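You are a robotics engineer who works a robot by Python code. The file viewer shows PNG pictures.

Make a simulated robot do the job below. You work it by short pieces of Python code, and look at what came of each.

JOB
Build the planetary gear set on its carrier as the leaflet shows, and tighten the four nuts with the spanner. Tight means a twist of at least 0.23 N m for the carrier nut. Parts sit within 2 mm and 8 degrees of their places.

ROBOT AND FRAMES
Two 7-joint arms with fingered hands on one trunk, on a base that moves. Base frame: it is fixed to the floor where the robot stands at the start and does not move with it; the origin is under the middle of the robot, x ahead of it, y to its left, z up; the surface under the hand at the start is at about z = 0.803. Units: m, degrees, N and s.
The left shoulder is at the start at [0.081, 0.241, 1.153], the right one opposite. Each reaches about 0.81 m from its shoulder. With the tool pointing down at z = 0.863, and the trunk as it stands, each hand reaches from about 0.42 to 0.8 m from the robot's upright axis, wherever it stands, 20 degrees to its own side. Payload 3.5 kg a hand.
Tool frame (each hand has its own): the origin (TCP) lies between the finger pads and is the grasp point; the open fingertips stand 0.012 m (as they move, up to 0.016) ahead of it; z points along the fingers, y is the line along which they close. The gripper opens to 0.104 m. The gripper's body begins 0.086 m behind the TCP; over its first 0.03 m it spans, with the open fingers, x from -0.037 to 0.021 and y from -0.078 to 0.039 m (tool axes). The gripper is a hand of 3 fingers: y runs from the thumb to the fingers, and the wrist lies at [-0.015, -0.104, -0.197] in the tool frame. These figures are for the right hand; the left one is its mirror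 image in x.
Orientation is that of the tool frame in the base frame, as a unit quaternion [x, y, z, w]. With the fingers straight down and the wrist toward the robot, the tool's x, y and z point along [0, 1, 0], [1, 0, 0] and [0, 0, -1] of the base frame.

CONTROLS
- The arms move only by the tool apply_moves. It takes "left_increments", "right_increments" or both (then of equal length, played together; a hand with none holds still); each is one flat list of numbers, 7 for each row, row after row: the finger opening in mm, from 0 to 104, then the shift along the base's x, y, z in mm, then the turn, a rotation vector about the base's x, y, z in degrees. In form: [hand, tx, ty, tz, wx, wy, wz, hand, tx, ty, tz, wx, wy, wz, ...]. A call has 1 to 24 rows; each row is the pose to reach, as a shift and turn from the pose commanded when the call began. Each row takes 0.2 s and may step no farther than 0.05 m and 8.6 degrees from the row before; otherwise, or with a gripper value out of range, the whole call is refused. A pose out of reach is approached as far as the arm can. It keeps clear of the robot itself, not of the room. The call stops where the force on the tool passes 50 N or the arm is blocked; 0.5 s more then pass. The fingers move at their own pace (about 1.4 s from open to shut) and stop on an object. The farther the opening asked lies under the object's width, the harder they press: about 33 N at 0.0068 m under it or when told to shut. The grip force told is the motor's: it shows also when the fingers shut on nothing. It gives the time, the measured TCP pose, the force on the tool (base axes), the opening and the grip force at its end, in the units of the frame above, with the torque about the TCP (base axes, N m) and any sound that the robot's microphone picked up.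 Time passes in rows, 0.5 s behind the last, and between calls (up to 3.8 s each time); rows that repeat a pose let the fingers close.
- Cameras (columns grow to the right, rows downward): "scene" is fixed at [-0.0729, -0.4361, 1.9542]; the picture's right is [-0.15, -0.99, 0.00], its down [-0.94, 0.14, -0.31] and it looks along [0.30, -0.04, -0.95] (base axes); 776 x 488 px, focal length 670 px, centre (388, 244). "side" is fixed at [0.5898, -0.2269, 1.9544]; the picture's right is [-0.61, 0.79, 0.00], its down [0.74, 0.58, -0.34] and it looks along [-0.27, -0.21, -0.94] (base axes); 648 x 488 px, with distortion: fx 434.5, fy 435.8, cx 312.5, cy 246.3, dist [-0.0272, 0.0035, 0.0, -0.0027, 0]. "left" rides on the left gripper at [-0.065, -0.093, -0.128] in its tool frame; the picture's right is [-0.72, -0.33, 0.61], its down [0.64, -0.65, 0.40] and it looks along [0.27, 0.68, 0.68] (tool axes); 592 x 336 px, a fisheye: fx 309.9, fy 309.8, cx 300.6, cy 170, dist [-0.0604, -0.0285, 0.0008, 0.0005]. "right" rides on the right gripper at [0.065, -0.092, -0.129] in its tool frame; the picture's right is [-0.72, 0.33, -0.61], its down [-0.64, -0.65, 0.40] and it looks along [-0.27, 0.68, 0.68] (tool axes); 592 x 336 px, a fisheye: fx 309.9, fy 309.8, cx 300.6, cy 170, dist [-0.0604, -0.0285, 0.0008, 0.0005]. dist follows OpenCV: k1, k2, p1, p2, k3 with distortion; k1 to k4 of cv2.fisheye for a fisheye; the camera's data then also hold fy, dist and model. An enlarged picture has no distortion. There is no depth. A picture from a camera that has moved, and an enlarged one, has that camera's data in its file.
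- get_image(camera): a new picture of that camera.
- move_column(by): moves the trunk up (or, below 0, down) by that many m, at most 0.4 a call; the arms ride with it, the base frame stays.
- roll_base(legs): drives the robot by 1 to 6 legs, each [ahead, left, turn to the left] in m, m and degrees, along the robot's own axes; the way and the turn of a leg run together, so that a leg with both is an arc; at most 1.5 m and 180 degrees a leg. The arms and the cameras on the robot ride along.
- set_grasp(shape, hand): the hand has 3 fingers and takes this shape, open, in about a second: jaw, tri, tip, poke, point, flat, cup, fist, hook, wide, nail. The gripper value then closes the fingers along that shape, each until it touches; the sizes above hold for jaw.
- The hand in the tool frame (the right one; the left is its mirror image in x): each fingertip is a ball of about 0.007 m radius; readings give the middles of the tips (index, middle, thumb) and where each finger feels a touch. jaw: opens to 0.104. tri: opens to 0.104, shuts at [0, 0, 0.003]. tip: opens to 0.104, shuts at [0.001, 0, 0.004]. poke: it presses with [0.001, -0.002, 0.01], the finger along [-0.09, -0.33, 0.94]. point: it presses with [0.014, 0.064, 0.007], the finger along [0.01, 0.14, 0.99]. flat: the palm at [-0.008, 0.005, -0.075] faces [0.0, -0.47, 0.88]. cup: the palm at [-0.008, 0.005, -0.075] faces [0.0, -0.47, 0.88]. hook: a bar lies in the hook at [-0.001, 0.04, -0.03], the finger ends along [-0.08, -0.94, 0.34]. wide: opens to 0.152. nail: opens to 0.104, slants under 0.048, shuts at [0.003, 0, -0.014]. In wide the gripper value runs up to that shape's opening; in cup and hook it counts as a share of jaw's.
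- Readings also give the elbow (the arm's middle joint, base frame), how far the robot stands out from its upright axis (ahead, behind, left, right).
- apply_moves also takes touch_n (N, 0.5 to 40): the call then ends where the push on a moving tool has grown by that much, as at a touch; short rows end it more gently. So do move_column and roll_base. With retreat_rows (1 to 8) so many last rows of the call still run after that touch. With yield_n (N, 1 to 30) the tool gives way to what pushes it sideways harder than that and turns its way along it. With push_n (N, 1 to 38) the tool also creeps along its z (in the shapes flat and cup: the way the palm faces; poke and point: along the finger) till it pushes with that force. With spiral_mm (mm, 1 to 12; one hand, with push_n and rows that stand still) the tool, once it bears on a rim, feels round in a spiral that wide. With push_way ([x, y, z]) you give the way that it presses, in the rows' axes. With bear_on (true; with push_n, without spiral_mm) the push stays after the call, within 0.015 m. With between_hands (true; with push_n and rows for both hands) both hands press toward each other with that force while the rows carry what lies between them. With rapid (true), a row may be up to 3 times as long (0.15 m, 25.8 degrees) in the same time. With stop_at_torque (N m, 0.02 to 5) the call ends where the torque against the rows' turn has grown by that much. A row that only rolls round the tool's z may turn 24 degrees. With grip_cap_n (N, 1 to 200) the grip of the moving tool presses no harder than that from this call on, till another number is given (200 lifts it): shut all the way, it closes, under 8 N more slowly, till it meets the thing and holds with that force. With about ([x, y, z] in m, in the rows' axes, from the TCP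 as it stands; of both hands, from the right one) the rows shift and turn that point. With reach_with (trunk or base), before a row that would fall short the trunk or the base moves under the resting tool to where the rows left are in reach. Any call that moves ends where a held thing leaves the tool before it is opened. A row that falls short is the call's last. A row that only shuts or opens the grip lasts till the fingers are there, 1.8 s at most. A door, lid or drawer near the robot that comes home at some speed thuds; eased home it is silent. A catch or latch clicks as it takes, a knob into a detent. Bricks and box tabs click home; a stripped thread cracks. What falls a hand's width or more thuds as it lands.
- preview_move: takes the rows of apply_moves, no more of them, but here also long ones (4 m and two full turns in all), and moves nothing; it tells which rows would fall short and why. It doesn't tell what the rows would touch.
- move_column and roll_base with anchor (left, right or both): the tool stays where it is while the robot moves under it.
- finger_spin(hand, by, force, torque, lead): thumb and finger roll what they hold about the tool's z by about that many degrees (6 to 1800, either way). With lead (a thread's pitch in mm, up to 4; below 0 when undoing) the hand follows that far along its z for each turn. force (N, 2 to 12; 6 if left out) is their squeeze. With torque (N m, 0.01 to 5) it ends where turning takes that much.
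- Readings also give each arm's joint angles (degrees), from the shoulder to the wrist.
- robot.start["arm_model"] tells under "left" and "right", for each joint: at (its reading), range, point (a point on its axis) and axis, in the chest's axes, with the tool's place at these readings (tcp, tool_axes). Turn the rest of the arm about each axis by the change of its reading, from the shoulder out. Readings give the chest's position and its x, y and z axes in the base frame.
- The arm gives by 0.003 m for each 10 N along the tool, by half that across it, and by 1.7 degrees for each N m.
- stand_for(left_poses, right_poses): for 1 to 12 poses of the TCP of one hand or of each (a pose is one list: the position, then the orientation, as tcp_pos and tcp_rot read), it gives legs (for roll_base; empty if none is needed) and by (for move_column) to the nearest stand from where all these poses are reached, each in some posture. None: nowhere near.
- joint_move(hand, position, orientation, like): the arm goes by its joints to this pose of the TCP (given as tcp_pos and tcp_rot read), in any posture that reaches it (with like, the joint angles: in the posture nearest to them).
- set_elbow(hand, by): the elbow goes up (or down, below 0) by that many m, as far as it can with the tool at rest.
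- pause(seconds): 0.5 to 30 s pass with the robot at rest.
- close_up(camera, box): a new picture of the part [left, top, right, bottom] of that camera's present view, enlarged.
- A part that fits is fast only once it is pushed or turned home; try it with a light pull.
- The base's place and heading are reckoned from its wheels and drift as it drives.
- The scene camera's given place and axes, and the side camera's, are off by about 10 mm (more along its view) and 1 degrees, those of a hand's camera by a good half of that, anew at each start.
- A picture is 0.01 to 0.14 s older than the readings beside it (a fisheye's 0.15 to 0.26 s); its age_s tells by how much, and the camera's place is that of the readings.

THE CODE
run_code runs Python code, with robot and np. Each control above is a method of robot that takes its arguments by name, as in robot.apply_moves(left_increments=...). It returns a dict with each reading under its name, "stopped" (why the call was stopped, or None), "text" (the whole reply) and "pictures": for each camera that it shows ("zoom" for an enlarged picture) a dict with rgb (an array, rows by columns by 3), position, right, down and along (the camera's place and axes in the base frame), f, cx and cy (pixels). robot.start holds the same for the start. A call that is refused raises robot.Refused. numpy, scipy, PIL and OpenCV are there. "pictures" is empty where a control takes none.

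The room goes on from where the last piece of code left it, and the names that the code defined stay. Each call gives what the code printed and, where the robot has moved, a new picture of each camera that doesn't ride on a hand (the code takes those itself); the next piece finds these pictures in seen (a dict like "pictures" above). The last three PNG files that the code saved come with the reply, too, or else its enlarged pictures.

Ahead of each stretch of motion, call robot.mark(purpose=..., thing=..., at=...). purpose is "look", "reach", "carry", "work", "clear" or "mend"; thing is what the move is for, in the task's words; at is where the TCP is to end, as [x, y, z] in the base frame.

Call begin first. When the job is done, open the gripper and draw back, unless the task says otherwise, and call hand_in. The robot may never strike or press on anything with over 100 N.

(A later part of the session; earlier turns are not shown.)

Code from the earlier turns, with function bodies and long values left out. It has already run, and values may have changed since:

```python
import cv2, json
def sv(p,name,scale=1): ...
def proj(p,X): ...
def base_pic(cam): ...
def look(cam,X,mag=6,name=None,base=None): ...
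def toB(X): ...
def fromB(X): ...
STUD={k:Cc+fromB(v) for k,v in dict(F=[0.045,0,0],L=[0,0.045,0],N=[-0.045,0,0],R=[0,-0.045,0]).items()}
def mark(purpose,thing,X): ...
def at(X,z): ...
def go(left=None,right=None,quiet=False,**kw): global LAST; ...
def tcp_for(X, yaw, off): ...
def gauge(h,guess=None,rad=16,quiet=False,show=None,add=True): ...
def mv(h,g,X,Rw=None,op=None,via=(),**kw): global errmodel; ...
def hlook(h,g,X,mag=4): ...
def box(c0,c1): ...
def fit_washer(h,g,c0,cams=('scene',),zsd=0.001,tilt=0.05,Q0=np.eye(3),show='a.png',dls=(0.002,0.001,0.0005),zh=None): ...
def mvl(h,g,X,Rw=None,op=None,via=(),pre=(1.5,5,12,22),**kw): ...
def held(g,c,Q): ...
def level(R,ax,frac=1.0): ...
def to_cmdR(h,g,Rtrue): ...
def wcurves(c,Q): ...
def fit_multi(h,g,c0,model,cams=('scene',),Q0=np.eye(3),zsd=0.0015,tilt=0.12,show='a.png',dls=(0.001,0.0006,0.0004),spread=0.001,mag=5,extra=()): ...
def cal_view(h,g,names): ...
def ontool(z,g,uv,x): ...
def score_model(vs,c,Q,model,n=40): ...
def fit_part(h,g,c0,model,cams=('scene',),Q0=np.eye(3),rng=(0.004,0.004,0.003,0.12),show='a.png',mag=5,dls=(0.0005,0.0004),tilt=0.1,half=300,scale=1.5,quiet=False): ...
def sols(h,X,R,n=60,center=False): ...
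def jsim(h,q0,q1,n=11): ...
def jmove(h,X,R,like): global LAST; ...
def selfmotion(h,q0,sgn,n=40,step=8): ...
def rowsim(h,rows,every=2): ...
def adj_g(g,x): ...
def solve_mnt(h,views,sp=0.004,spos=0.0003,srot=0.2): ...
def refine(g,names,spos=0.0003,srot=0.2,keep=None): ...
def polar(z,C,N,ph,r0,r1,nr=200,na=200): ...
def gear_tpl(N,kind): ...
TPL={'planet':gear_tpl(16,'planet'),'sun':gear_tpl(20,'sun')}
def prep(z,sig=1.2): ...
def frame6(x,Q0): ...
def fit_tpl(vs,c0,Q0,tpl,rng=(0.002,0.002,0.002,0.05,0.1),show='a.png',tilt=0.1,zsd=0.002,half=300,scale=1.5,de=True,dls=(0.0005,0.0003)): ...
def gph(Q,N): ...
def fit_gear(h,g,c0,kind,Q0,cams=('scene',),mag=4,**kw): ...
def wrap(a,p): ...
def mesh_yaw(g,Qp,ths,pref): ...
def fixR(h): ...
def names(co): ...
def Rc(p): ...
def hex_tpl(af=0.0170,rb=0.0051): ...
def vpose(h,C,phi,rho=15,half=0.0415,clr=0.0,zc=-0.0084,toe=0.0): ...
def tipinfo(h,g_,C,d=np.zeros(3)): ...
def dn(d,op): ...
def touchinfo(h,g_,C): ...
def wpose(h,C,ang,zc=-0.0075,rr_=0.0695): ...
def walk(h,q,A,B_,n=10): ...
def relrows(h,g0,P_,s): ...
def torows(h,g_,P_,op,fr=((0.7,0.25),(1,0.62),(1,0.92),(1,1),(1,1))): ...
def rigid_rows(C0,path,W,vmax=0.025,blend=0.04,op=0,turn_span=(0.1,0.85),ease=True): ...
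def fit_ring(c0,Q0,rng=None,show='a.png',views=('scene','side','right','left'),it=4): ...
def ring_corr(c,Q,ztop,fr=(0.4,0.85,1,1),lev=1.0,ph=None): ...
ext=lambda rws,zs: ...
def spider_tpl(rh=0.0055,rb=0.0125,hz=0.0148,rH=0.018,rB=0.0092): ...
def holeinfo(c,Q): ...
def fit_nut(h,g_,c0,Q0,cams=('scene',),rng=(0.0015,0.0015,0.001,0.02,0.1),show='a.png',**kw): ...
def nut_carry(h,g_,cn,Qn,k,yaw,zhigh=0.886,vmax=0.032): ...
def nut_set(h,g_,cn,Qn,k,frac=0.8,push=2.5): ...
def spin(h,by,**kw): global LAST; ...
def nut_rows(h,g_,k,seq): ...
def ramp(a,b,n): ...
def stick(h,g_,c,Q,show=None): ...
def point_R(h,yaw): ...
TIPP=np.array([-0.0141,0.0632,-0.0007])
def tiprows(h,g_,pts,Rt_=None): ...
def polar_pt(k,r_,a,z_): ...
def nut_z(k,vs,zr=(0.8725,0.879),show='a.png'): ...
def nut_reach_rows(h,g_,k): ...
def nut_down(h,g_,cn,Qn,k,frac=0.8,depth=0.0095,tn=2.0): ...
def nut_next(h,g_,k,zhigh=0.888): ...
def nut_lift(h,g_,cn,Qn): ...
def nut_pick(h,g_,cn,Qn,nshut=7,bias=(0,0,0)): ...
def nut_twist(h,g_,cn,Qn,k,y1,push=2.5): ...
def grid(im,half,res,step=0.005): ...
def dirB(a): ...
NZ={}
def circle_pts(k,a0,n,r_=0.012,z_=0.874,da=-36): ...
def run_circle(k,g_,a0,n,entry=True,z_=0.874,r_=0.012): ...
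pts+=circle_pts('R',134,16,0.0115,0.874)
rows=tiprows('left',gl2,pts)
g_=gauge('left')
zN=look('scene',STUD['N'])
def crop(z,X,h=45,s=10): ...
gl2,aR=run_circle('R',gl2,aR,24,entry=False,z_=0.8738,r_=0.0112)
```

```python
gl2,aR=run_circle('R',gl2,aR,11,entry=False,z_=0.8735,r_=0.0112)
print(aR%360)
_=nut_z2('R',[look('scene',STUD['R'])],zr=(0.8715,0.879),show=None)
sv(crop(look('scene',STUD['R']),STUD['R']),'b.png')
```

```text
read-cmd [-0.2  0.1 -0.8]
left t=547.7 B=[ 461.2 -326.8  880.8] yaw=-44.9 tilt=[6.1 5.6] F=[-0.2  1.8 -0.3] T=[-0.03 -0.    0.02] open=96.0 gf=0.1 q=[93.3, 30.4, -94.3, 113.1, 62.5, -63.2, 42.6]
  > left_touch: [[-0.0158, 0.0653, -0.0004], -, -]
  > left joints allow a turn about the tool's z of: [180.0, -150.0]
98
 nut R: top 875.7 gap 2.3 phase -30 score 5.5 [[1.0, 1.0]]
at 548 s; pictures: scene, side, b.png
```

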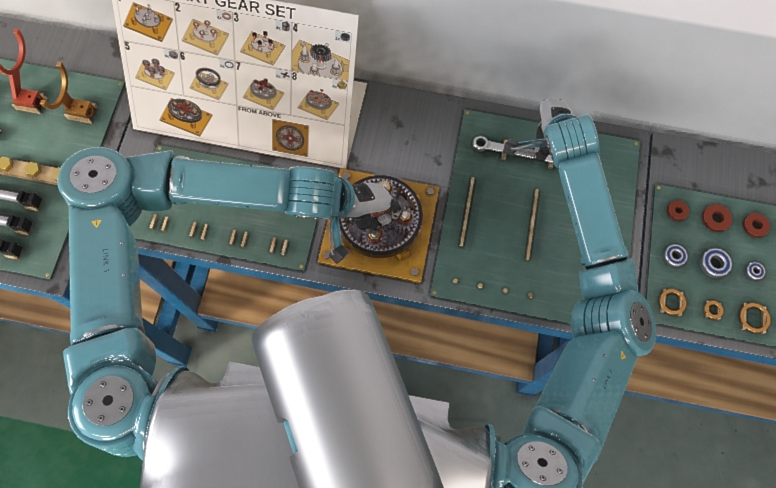

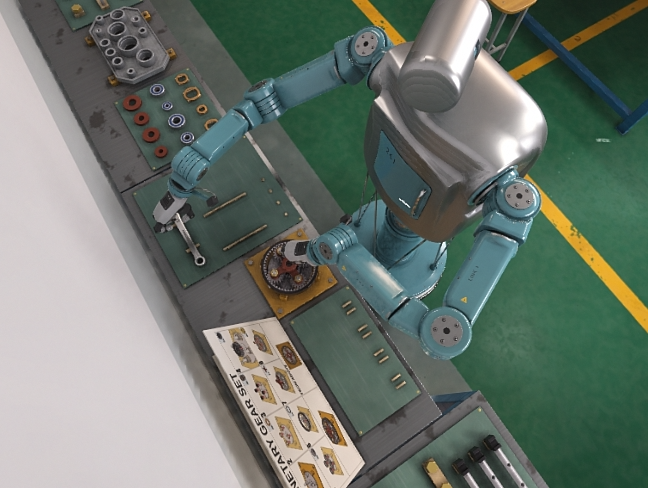

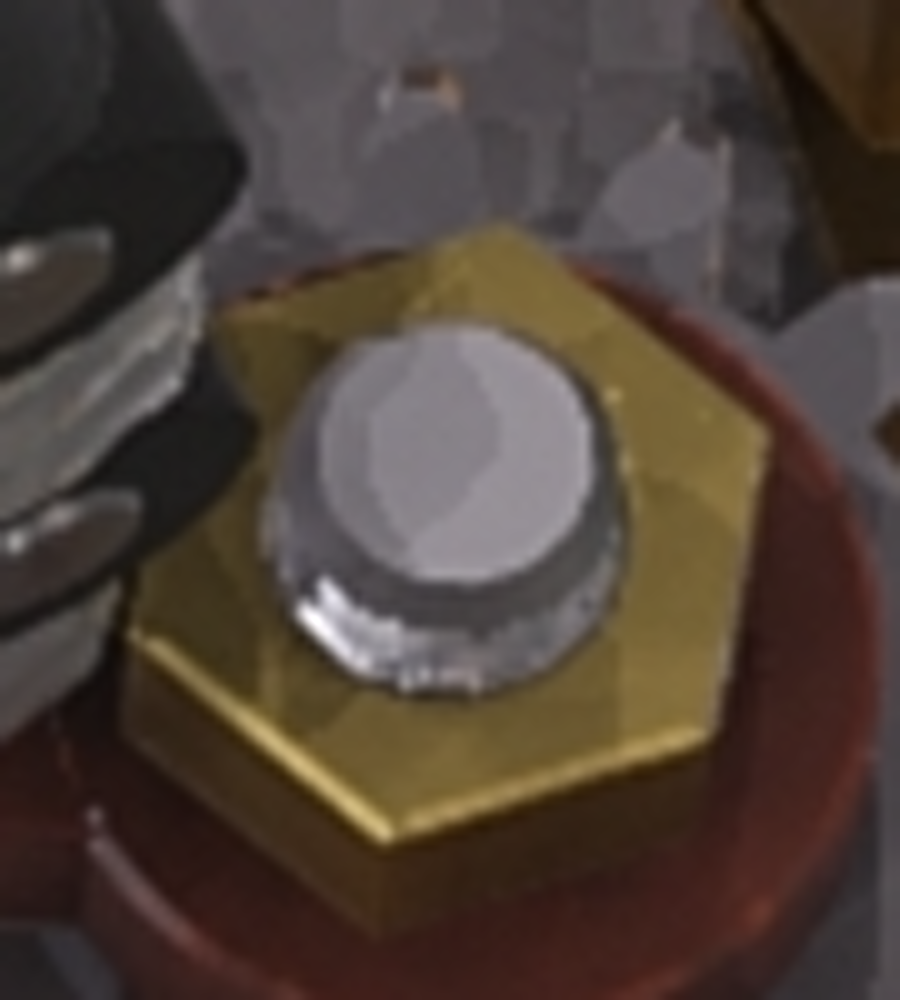

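```python
pts=circle_pts('R',98,3,0.0112,0.8735)+[polar_pt('R',0.018,-20,0.8742),polar_pt('F',0.036,250,0.8748),polar_pt('F',0.020,248,0.8744),polar_pt('F',0.0145,222,0.874)]
pts+=circle_pts('F',222,14,0.0112,0.874); aF=222-36*14
print(np.round([toB(p_)*1e3 for p_ in pts[2:8]],1))
rows=tiprows('left',gl2,pts); mark('work','nut',gl2['tcp']+rows[-1,1:4]/1e3); go(left=rows)
gl2=dict(gl2); gl2['tcp']=tcp_for(pts[-1],gl2['Rt'],TIPP)
g_=gauge('left'); print('true-nominal',np.round(toB(g_['tcp']-gl2['tcp'])*1e3,1),aF%360)
_=nut_z2('R',[look('scene',STUD['R'])],zr=(0.8715,0.879),show=None)
_=nut_z2('F',[look('scene',STUD['F'])],zr=(0.8715,0.879),show=None)
sv(np.hstack([crop(look('scene',STUD[k]),STUD[k],s=8) for k in 'RF']),'b.png')
```

```text
[[ 508.6 -394.2  873.5]
 [ 514.5 -398.4  874.2]
 [ 530.2 -381.2  874.8]
 [ 535.  -365.9  874.4]
 [ 531.7 -357.   874. ]
 [ 531.4 -348.5  874. ]]
  read-cmd [-2.   1.3  0.1]
left t=552.5 B=[ 508.2 -280.8  882.2] yaw=-45.1 tilt=[6.1 5.5] F=[-2.1  1.8 -0.5] T=[ 0.04  0.04 -0.05] open=96.0 gf=0.1 q=[94.1, 35.1, -94.0, 104.5, 70.2, -58.4, 28.0]
  > left_touch: [[-0.0154, 0.0634, 0.0009], -, -]
  > left joints allow a turn about the tool's z of: [120.0, -180.0]
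 gauge {'scene': 2, 'side': 4} rms px 0.29 TRUE [ 509.88 -281.38  881.91] yaw -45.08 | -read [ 2.6 -4.9 -3.9] -fk [ 1.6 -3.9 -2.7] -cmd [ 0.6 -3.7 -3.8]
true-nominal [-0.6  0.7 -0.5] 78
 nut R: top 873.5 gap 0.1 phase 8 score 6.0 [[1.0, 1.0]]
 nut F: top 875.5 gap 2.1 phase 0 score 5.9 [[1.0, 1.0]]
at 552 s; pictures: scene, side, b.png
```

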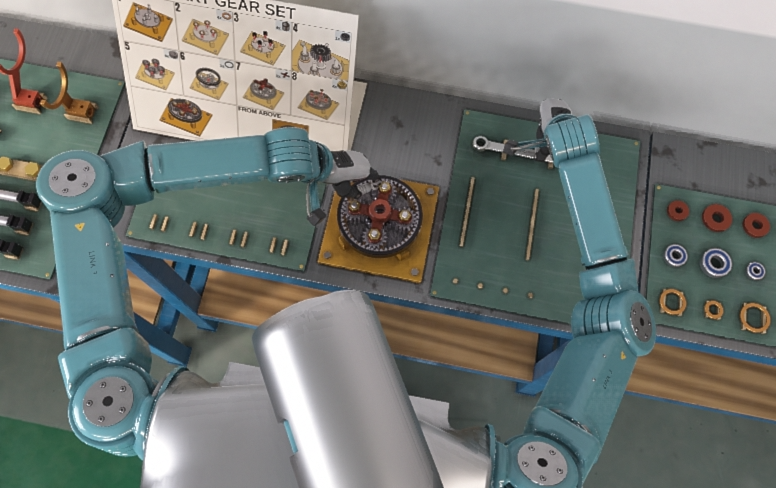

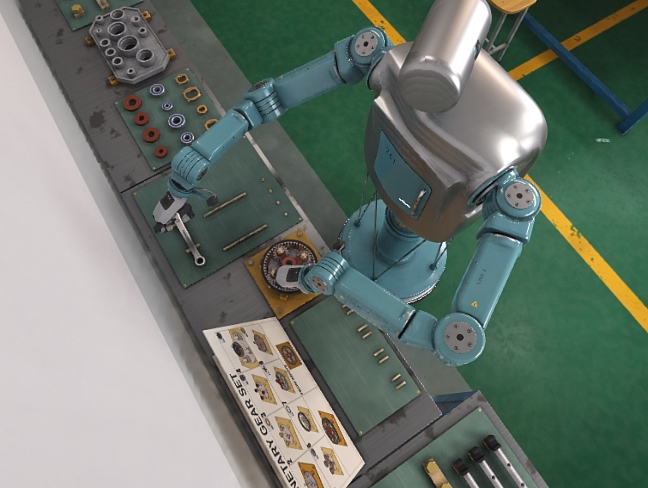

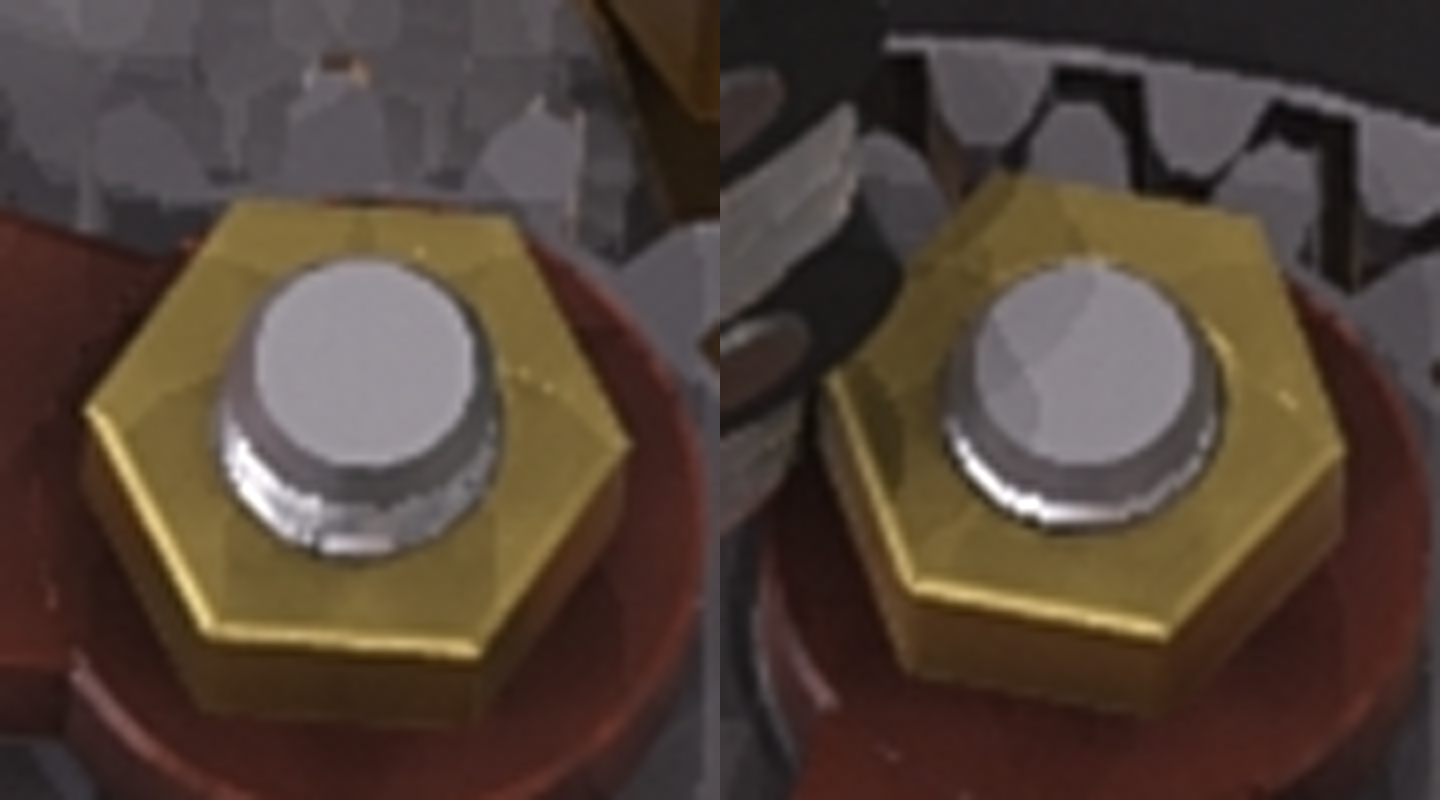

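```python
gl2['tcp']=(gl2['tcp']+g_['tcp'])/2
gl2,aF=run_circle('F',gl2,aF,20,entry=False,z_=0.8737,r_=0.0112)
print(aF%360)
_=nut_z2('F',[look('scene',STUD['F'])],zr=(0.8715,0.879),show=None)
sv(np.hstack([crop(look('scene',STUD[k]),STUD[k],s=8) for k in 'LF']),'b.png')
```

```text
read-cmd [-0.7  1.1 -0.2]
left t=557.0 B=[ 509.8 -281.3  881.9] yaw=-45.1 tilt=[6.1 5.5] F=[-1.6  1.1 -0.3] T=[-0.    0.01 -0.09] open=96.0 gf=0.0 q=[94.8, 35.1, -94.7, 104.7, 70.5, -58.0, 28.3]
  > left_touch: [[-0.0161, 0.0642, -0.0014], -, -]
  > left joints allow a turn about the tool's z of: [120.0, -180.0]
78
 nut F: top 873.7 gap 0.3 phase 1 score 5.8 [[1.0, 1.0]]
at 557 s; pictures: scene, side, b.png
```

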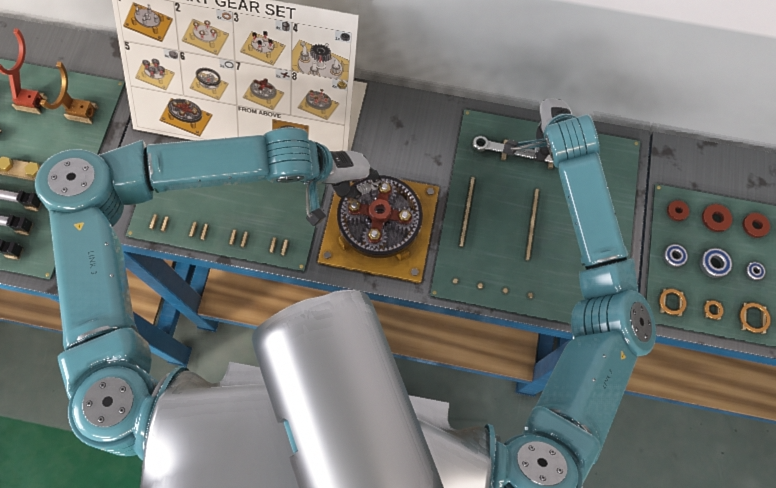

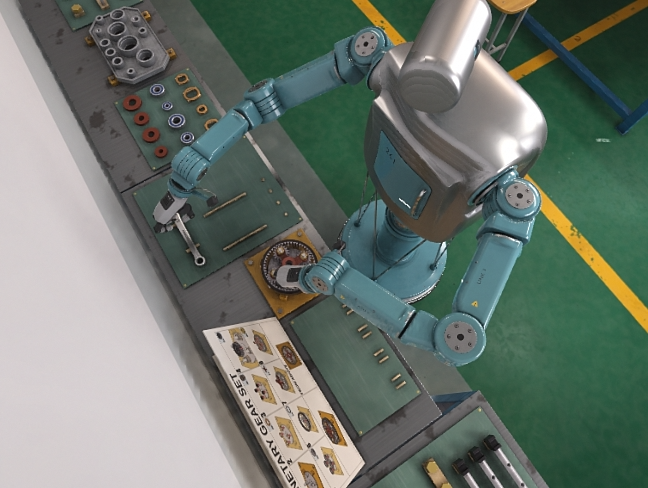

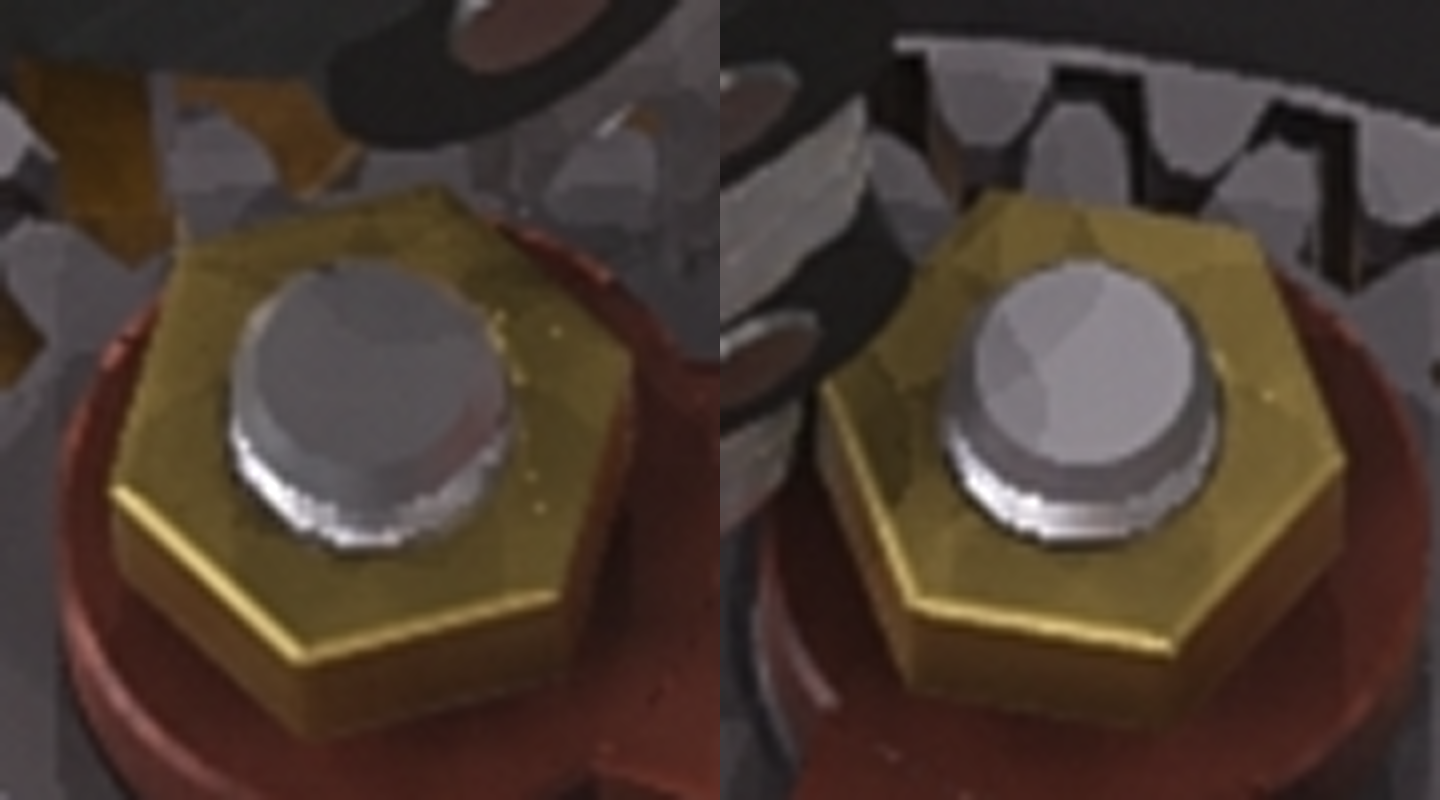

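```python
gl2,aF=run_circle('F',gl2,aF,10,entry=False,z_=0.8733,r_=0.011)
print(aF%360)
_=nut_z2('F',[look('scene',STUD['F'])],zr=(0.8715,0.879),show=None)
cF1=crop(look('scene',STUD['F']),STUD['F'],s=10); sv(cF1,'b.png')
```

```text
read-cmd [-0.3  1.4  0.1]
left t=559.7 B=[ 510.2 -281.3  881.8] yaw=-44.9 tilt=[6.3 5.5] F=[ 0.2  1.8 -0.9] T=[0.01 0.   0.07] open=96.0 gf=0.1 q=[94.1, 35.1, -93.9, 104.4, 70.1, -58.5, 28.3]
  > left_touch: [[-0.0161, 0.0661, 0.0002], -, -]
  > left joints allow a turn about the tool's z of: [120.0, -180.0]
78
 nut F: top 874.3 gap 0.9 phase 4 score 5.6 [[1.0, 1.0]]
at 560 s; pictures: scene, side, b.png
```

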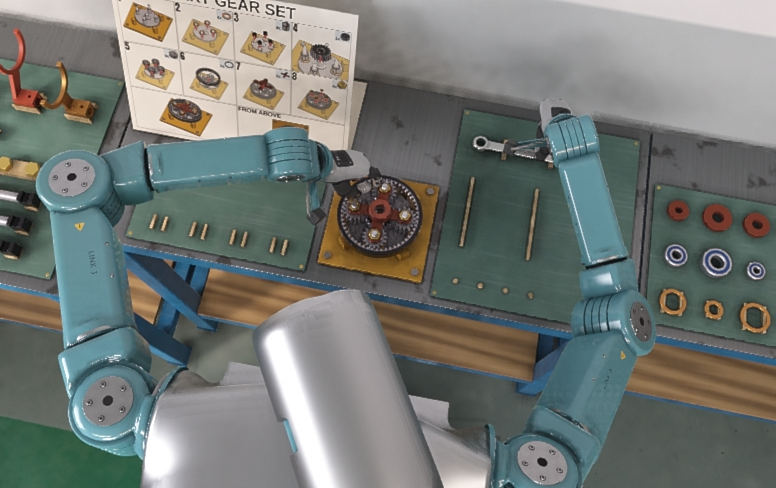

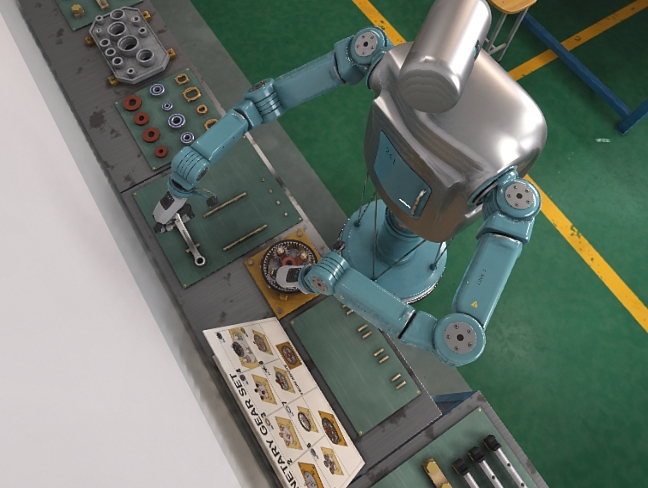

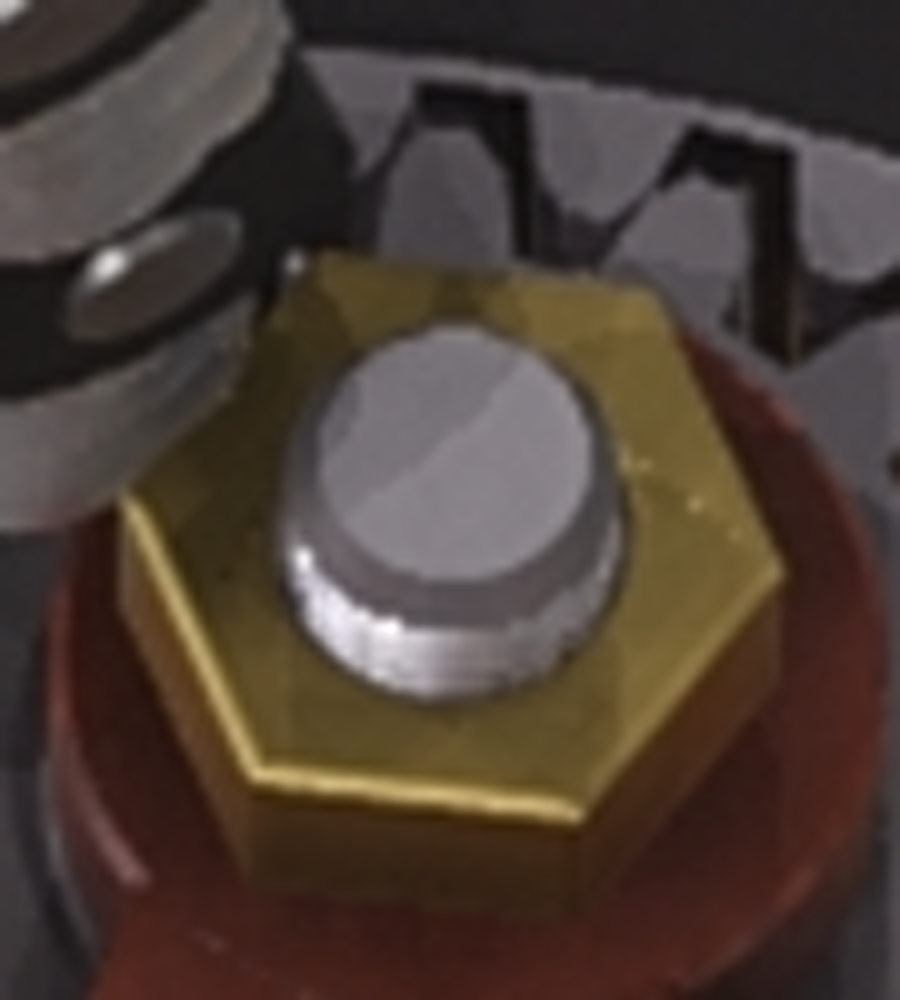

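```python
pts=circle_pts('F',78,8,0.011,0.8733)+[polar_pt('F',0.018,135,0.8742),polar_pt('L',0.021,-32,0.8742),polar_pt('L',0.0145,-60,0.8737)]
pts+=circle_pts('L',-60,13,0.011,0.8733); aL=-60-36*13
print(np.round([toB(p_)*1e3 for p_ in pts[7:12]],1))
rows=tiprows('left',gl2,pts); mark('work','nut',gl2['tcp']+rows[-1,1:4]/1e3); go(left=rows)
gl2=dict(gl2); gl2['tcp']=tcp_for(pts[-1],gl2['Rt'],TIPP)
g_=gauge('left'); print('true-nominal',np.round(toB(g_['tcp']-gl2['tcp'])*1e3,1),aL%360)
for k in 'LF': _=nut_z2(k,[look('scene',STUD[k])],zr=(0.8715,0.879),show=None)
sv(np.hstack([crop(look('scene',STUD[k]),STUD[k],s=8) for k in 'LF']),'b.png')
```

```text
[[ 533.  -341.8  873.3]
 [ 529.8 -334.6  874.2]
 [ 515.5 -313.5  874.2]
 [ 504.9 -314.9  873.7]
 [ 496.5 -313.3  873.3]]
  read-cmd [-1.5 -1.2  0.4]
left t=564.9 B=[ 451.1 -251.9  882.1] yaw=-45.3 tilt=[5.9 5.3] F=[-1.2 -2.6  1.1] T=[-0.1  -0.05 -0.17] open=0.1 gf=0.1 q=[94.7, 45.0, -96.2, 120.5, 65.3, -59.0, 35.3]
  > left_touch: [[-0.0108, 0.0643, 0.0007], -, -]
  > left joints allow a turn about the tool's z of: [190.0, -140.0]
 gauge {'scene': 4, 'side': 4} rms px 0.3 TRUE [ 451.8  -251.97  883.  ] yaw -45.23 | -read [ 2.1 -4.2 -2.7] -fk [ 2.  -4.2 -3.6] -cmd [ 0.6 -5.4 -2.3]
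true-nominal [-0.8 -1.6  1.3] 192
 nut L: top 877.5 gap 4.1 phase -21 score 2.9 [[1.0, 1.0]]
 nut F: top 873.3 gap -0.1 phase 21 score 6.0 [[1.0, 1.0]]
at 565 s; pictures: scene, side, b.png
```

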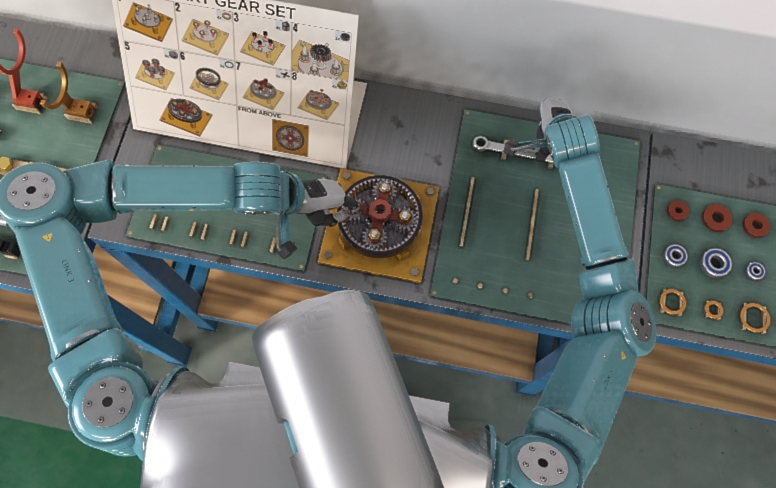

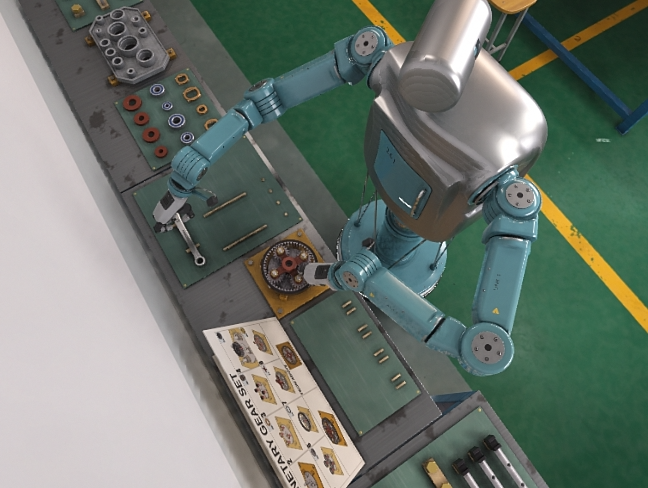

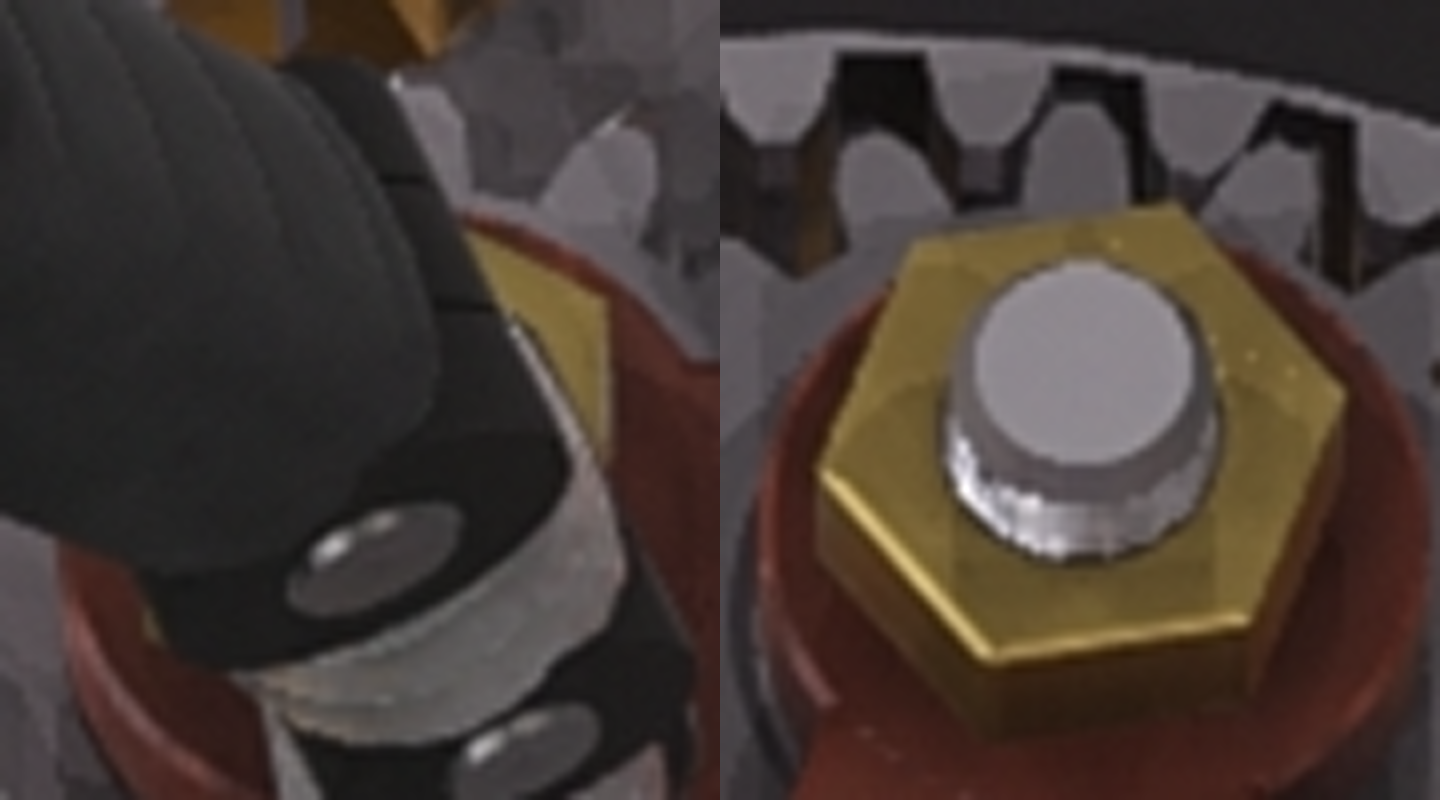

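```python
pts=circle_pts('L',192,2,0.011,0.8733)+[polar_pt('L',0.019,100,0.876)]
r1=tiprows('left',gl2,pts)
XP=fromB(np.array([0.43,0.03,0.95])); Xe=tcp_for(pts[-1],gl2['Rt'],TIPP)
r2=mv('left',gl2,XP,None,0,via=[(Xe,None,0,0.001),(at(Xe+fromB([-0.005,0.035,0]),0.915),None,0,0.03)],vmax=0.04)
keep=[r_ for r_ in r2 if toB(gl2['tcp']*1e3+r_[1:4])[1]>toB(Xe*1e3)[1]+8]
rows=np.vstack([r1,keep]); print(np.round([toB(gl2['tcp']*1e3+r_[1:4]) for r_ in rows],1)); rowsim('left',rows,4)
```

```text
[[ 453.3 -243.6  881.7]
 [ 457.8 -238.5  881.7]
 [ 460.  -229.3  884.4]
 [ 457.2 -210.3  901. ]
 [ 453.2 -178.9  916.6]
 [ 449.2 -144.2  922.8]
 [ 445.2 -109.4  928.3]
 [ 441.2  -74.6  933.7]
 [ 437.3  -39.7  939.1]
 [ 433.3   -4.9  944.5]
 [ 430.7   17.8  948. ]
 [ 429.5   28.2  949.7]
 [ 429.2   30.7  950. ]]
   [ 95  46 -96 121  65 -59  35] [0.3  0.08 1.13] 0.0
   [ 99  58 -95 123  76 -59  22] [0.26 0.12 1.15] 0.0
   [102  80 -93 119  93 -60  -9] [0.15 0.17 1.16] 0.0
   [103  88 -92 112 101 -64 -24] [0.12 0.18 1.16] 0.0
at 565 s; pictures: none, as the robot has not moved
```

```python
XP=fromB(np.array([0.43,-0.025,0.96]))
r2=mv('left',gl2,XP,None,0,via=[(Xe,None,0,0.001),(at(Xe+fromB([-0.005,0.035,0]),0.915),None,0,0.03)],vmax=0.04)
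keep=[r_ for r_ in r2 if toB(gl2['tcp']*1e3+r_[1:4])[1]>toB(Xe*1e3)[1]+8]
rows=np.vstack([r1,keep]); mark('clear','nut',XP); go(left=rows)
for k in 'LNRF': NZ[k]=nut_z2(k,[look('scene',STUD[k]),look('side',STUD[k])],zr=(0.8715,0.876),show=None)
sv(np.hstack([crop(look('scene',STUD[k]),STUD[k],s=8) for k in 'LN']),'b.png')
```

```text
read-cmd [-0.4  1.2  0.2]
left t=567.5 B=[429.7 -24.2 960.2] yaw=-45.0 tilt=[6.  5.5] F=[ 0.4  0.  -0.9] T=[0.01 0.03 0.03] open=0.1 gf=0.1 q=[99.7, 83.4, -86.3, 118.6, 97.1, -64.9, -11.9]
  > left joints allow a turn about the tool's z of: [170.0, -160.0]
 nut L: top 873.3 gap -0.1 phase -8 score 12.0 [[1.0, 1.0], [1.0, 1.0]]
 nut N: top 874.1 gap 0.7 phase 12 score 12.0 [[1.0, 1.0], [1.0, 1.0]]
 nut R: top 873.5 gap 0.1 phase 8 score 12.0 [[1.0, 1.0], [1.0, 1.0]]
 nut F: top 873.3 gap -0.1 phase 20 score 12.0 [[1.0, 1.0], [1.0, 1.0]]
at 568 s; pictures: scene, side, b.png
```

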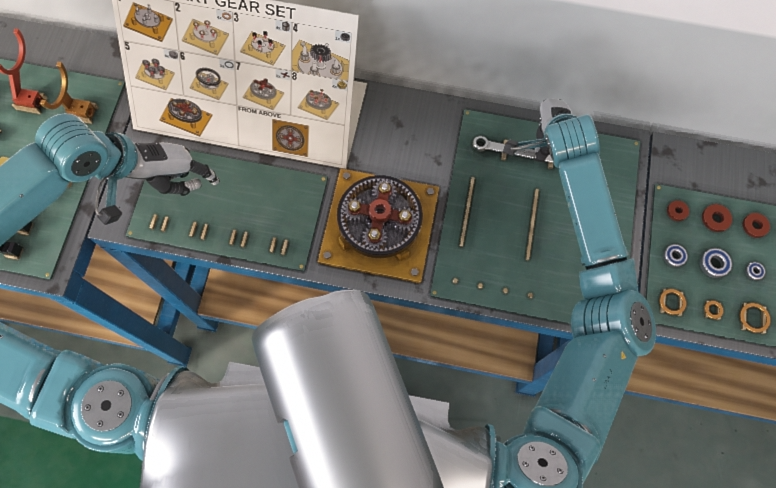

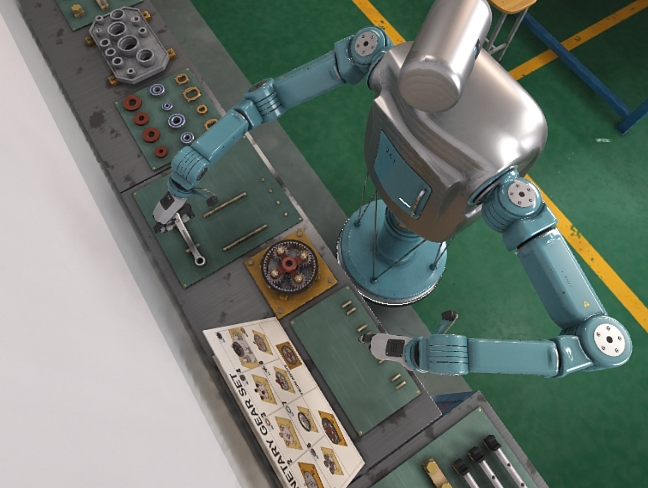

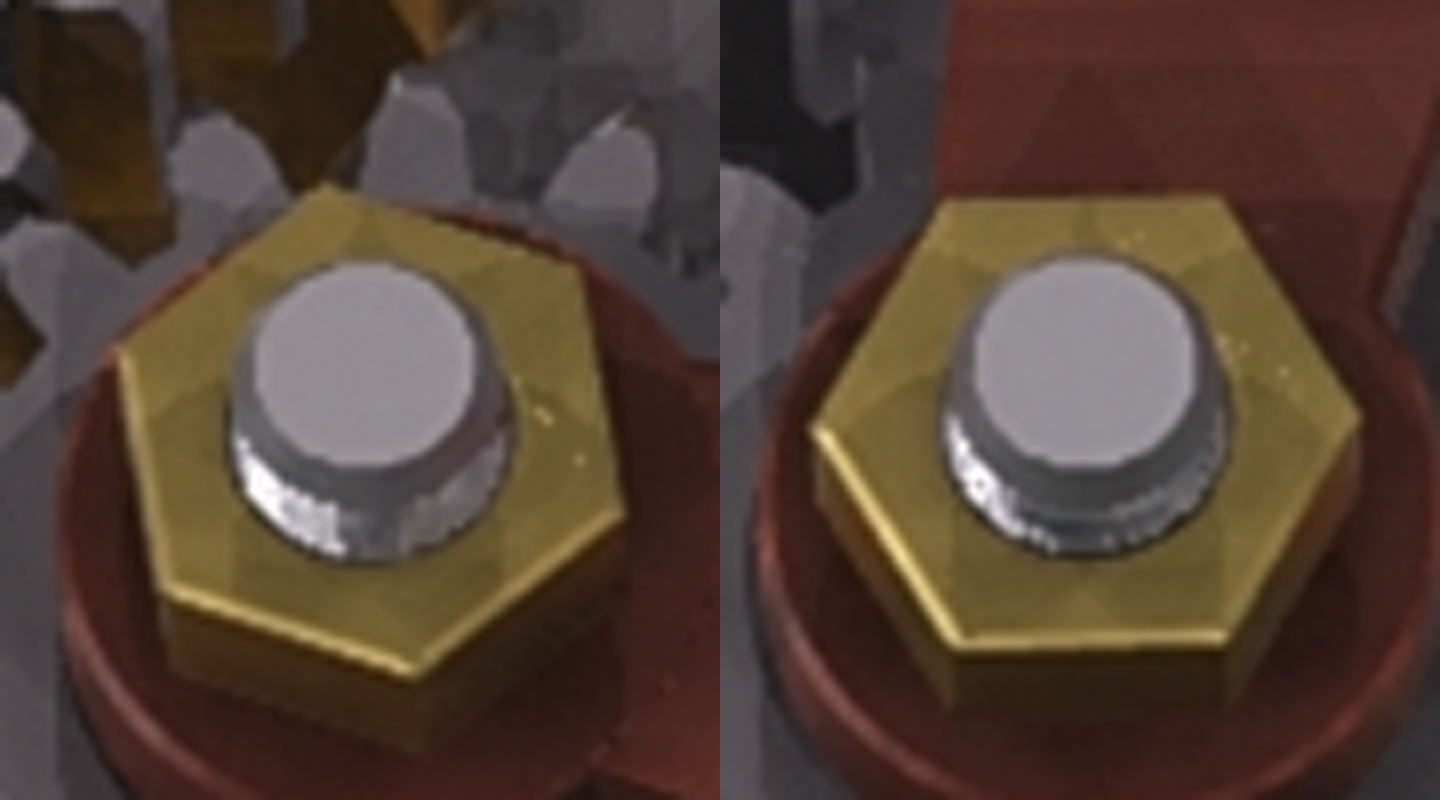

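```python
gr=gauge('right')
b=base_pic('right'); sv(b,'a.png',2)
zh=hlook('right',gr,fromB(np.array([0.692,-0.598,0.814])),3); sv(zh,'b.png',1.5)
zj=hlook('right',gr,fromB(np.array([0.692,-0.686,0.814])),5); sv(zj,'c.png',1.5)
```

```text
gauge {'scene': 0, 'side': 4} rms px 0.14 TRUE [ 692.16 -607.5   863.83] yaw 0.07 | -read [-0.4 -5.1 -1. ] -fk [ 0.8 -4.7 -1.7] -cmd [ 1.  -6.3 -2.1]
at 568 s; pictures: a.png, b.png, c.png
```

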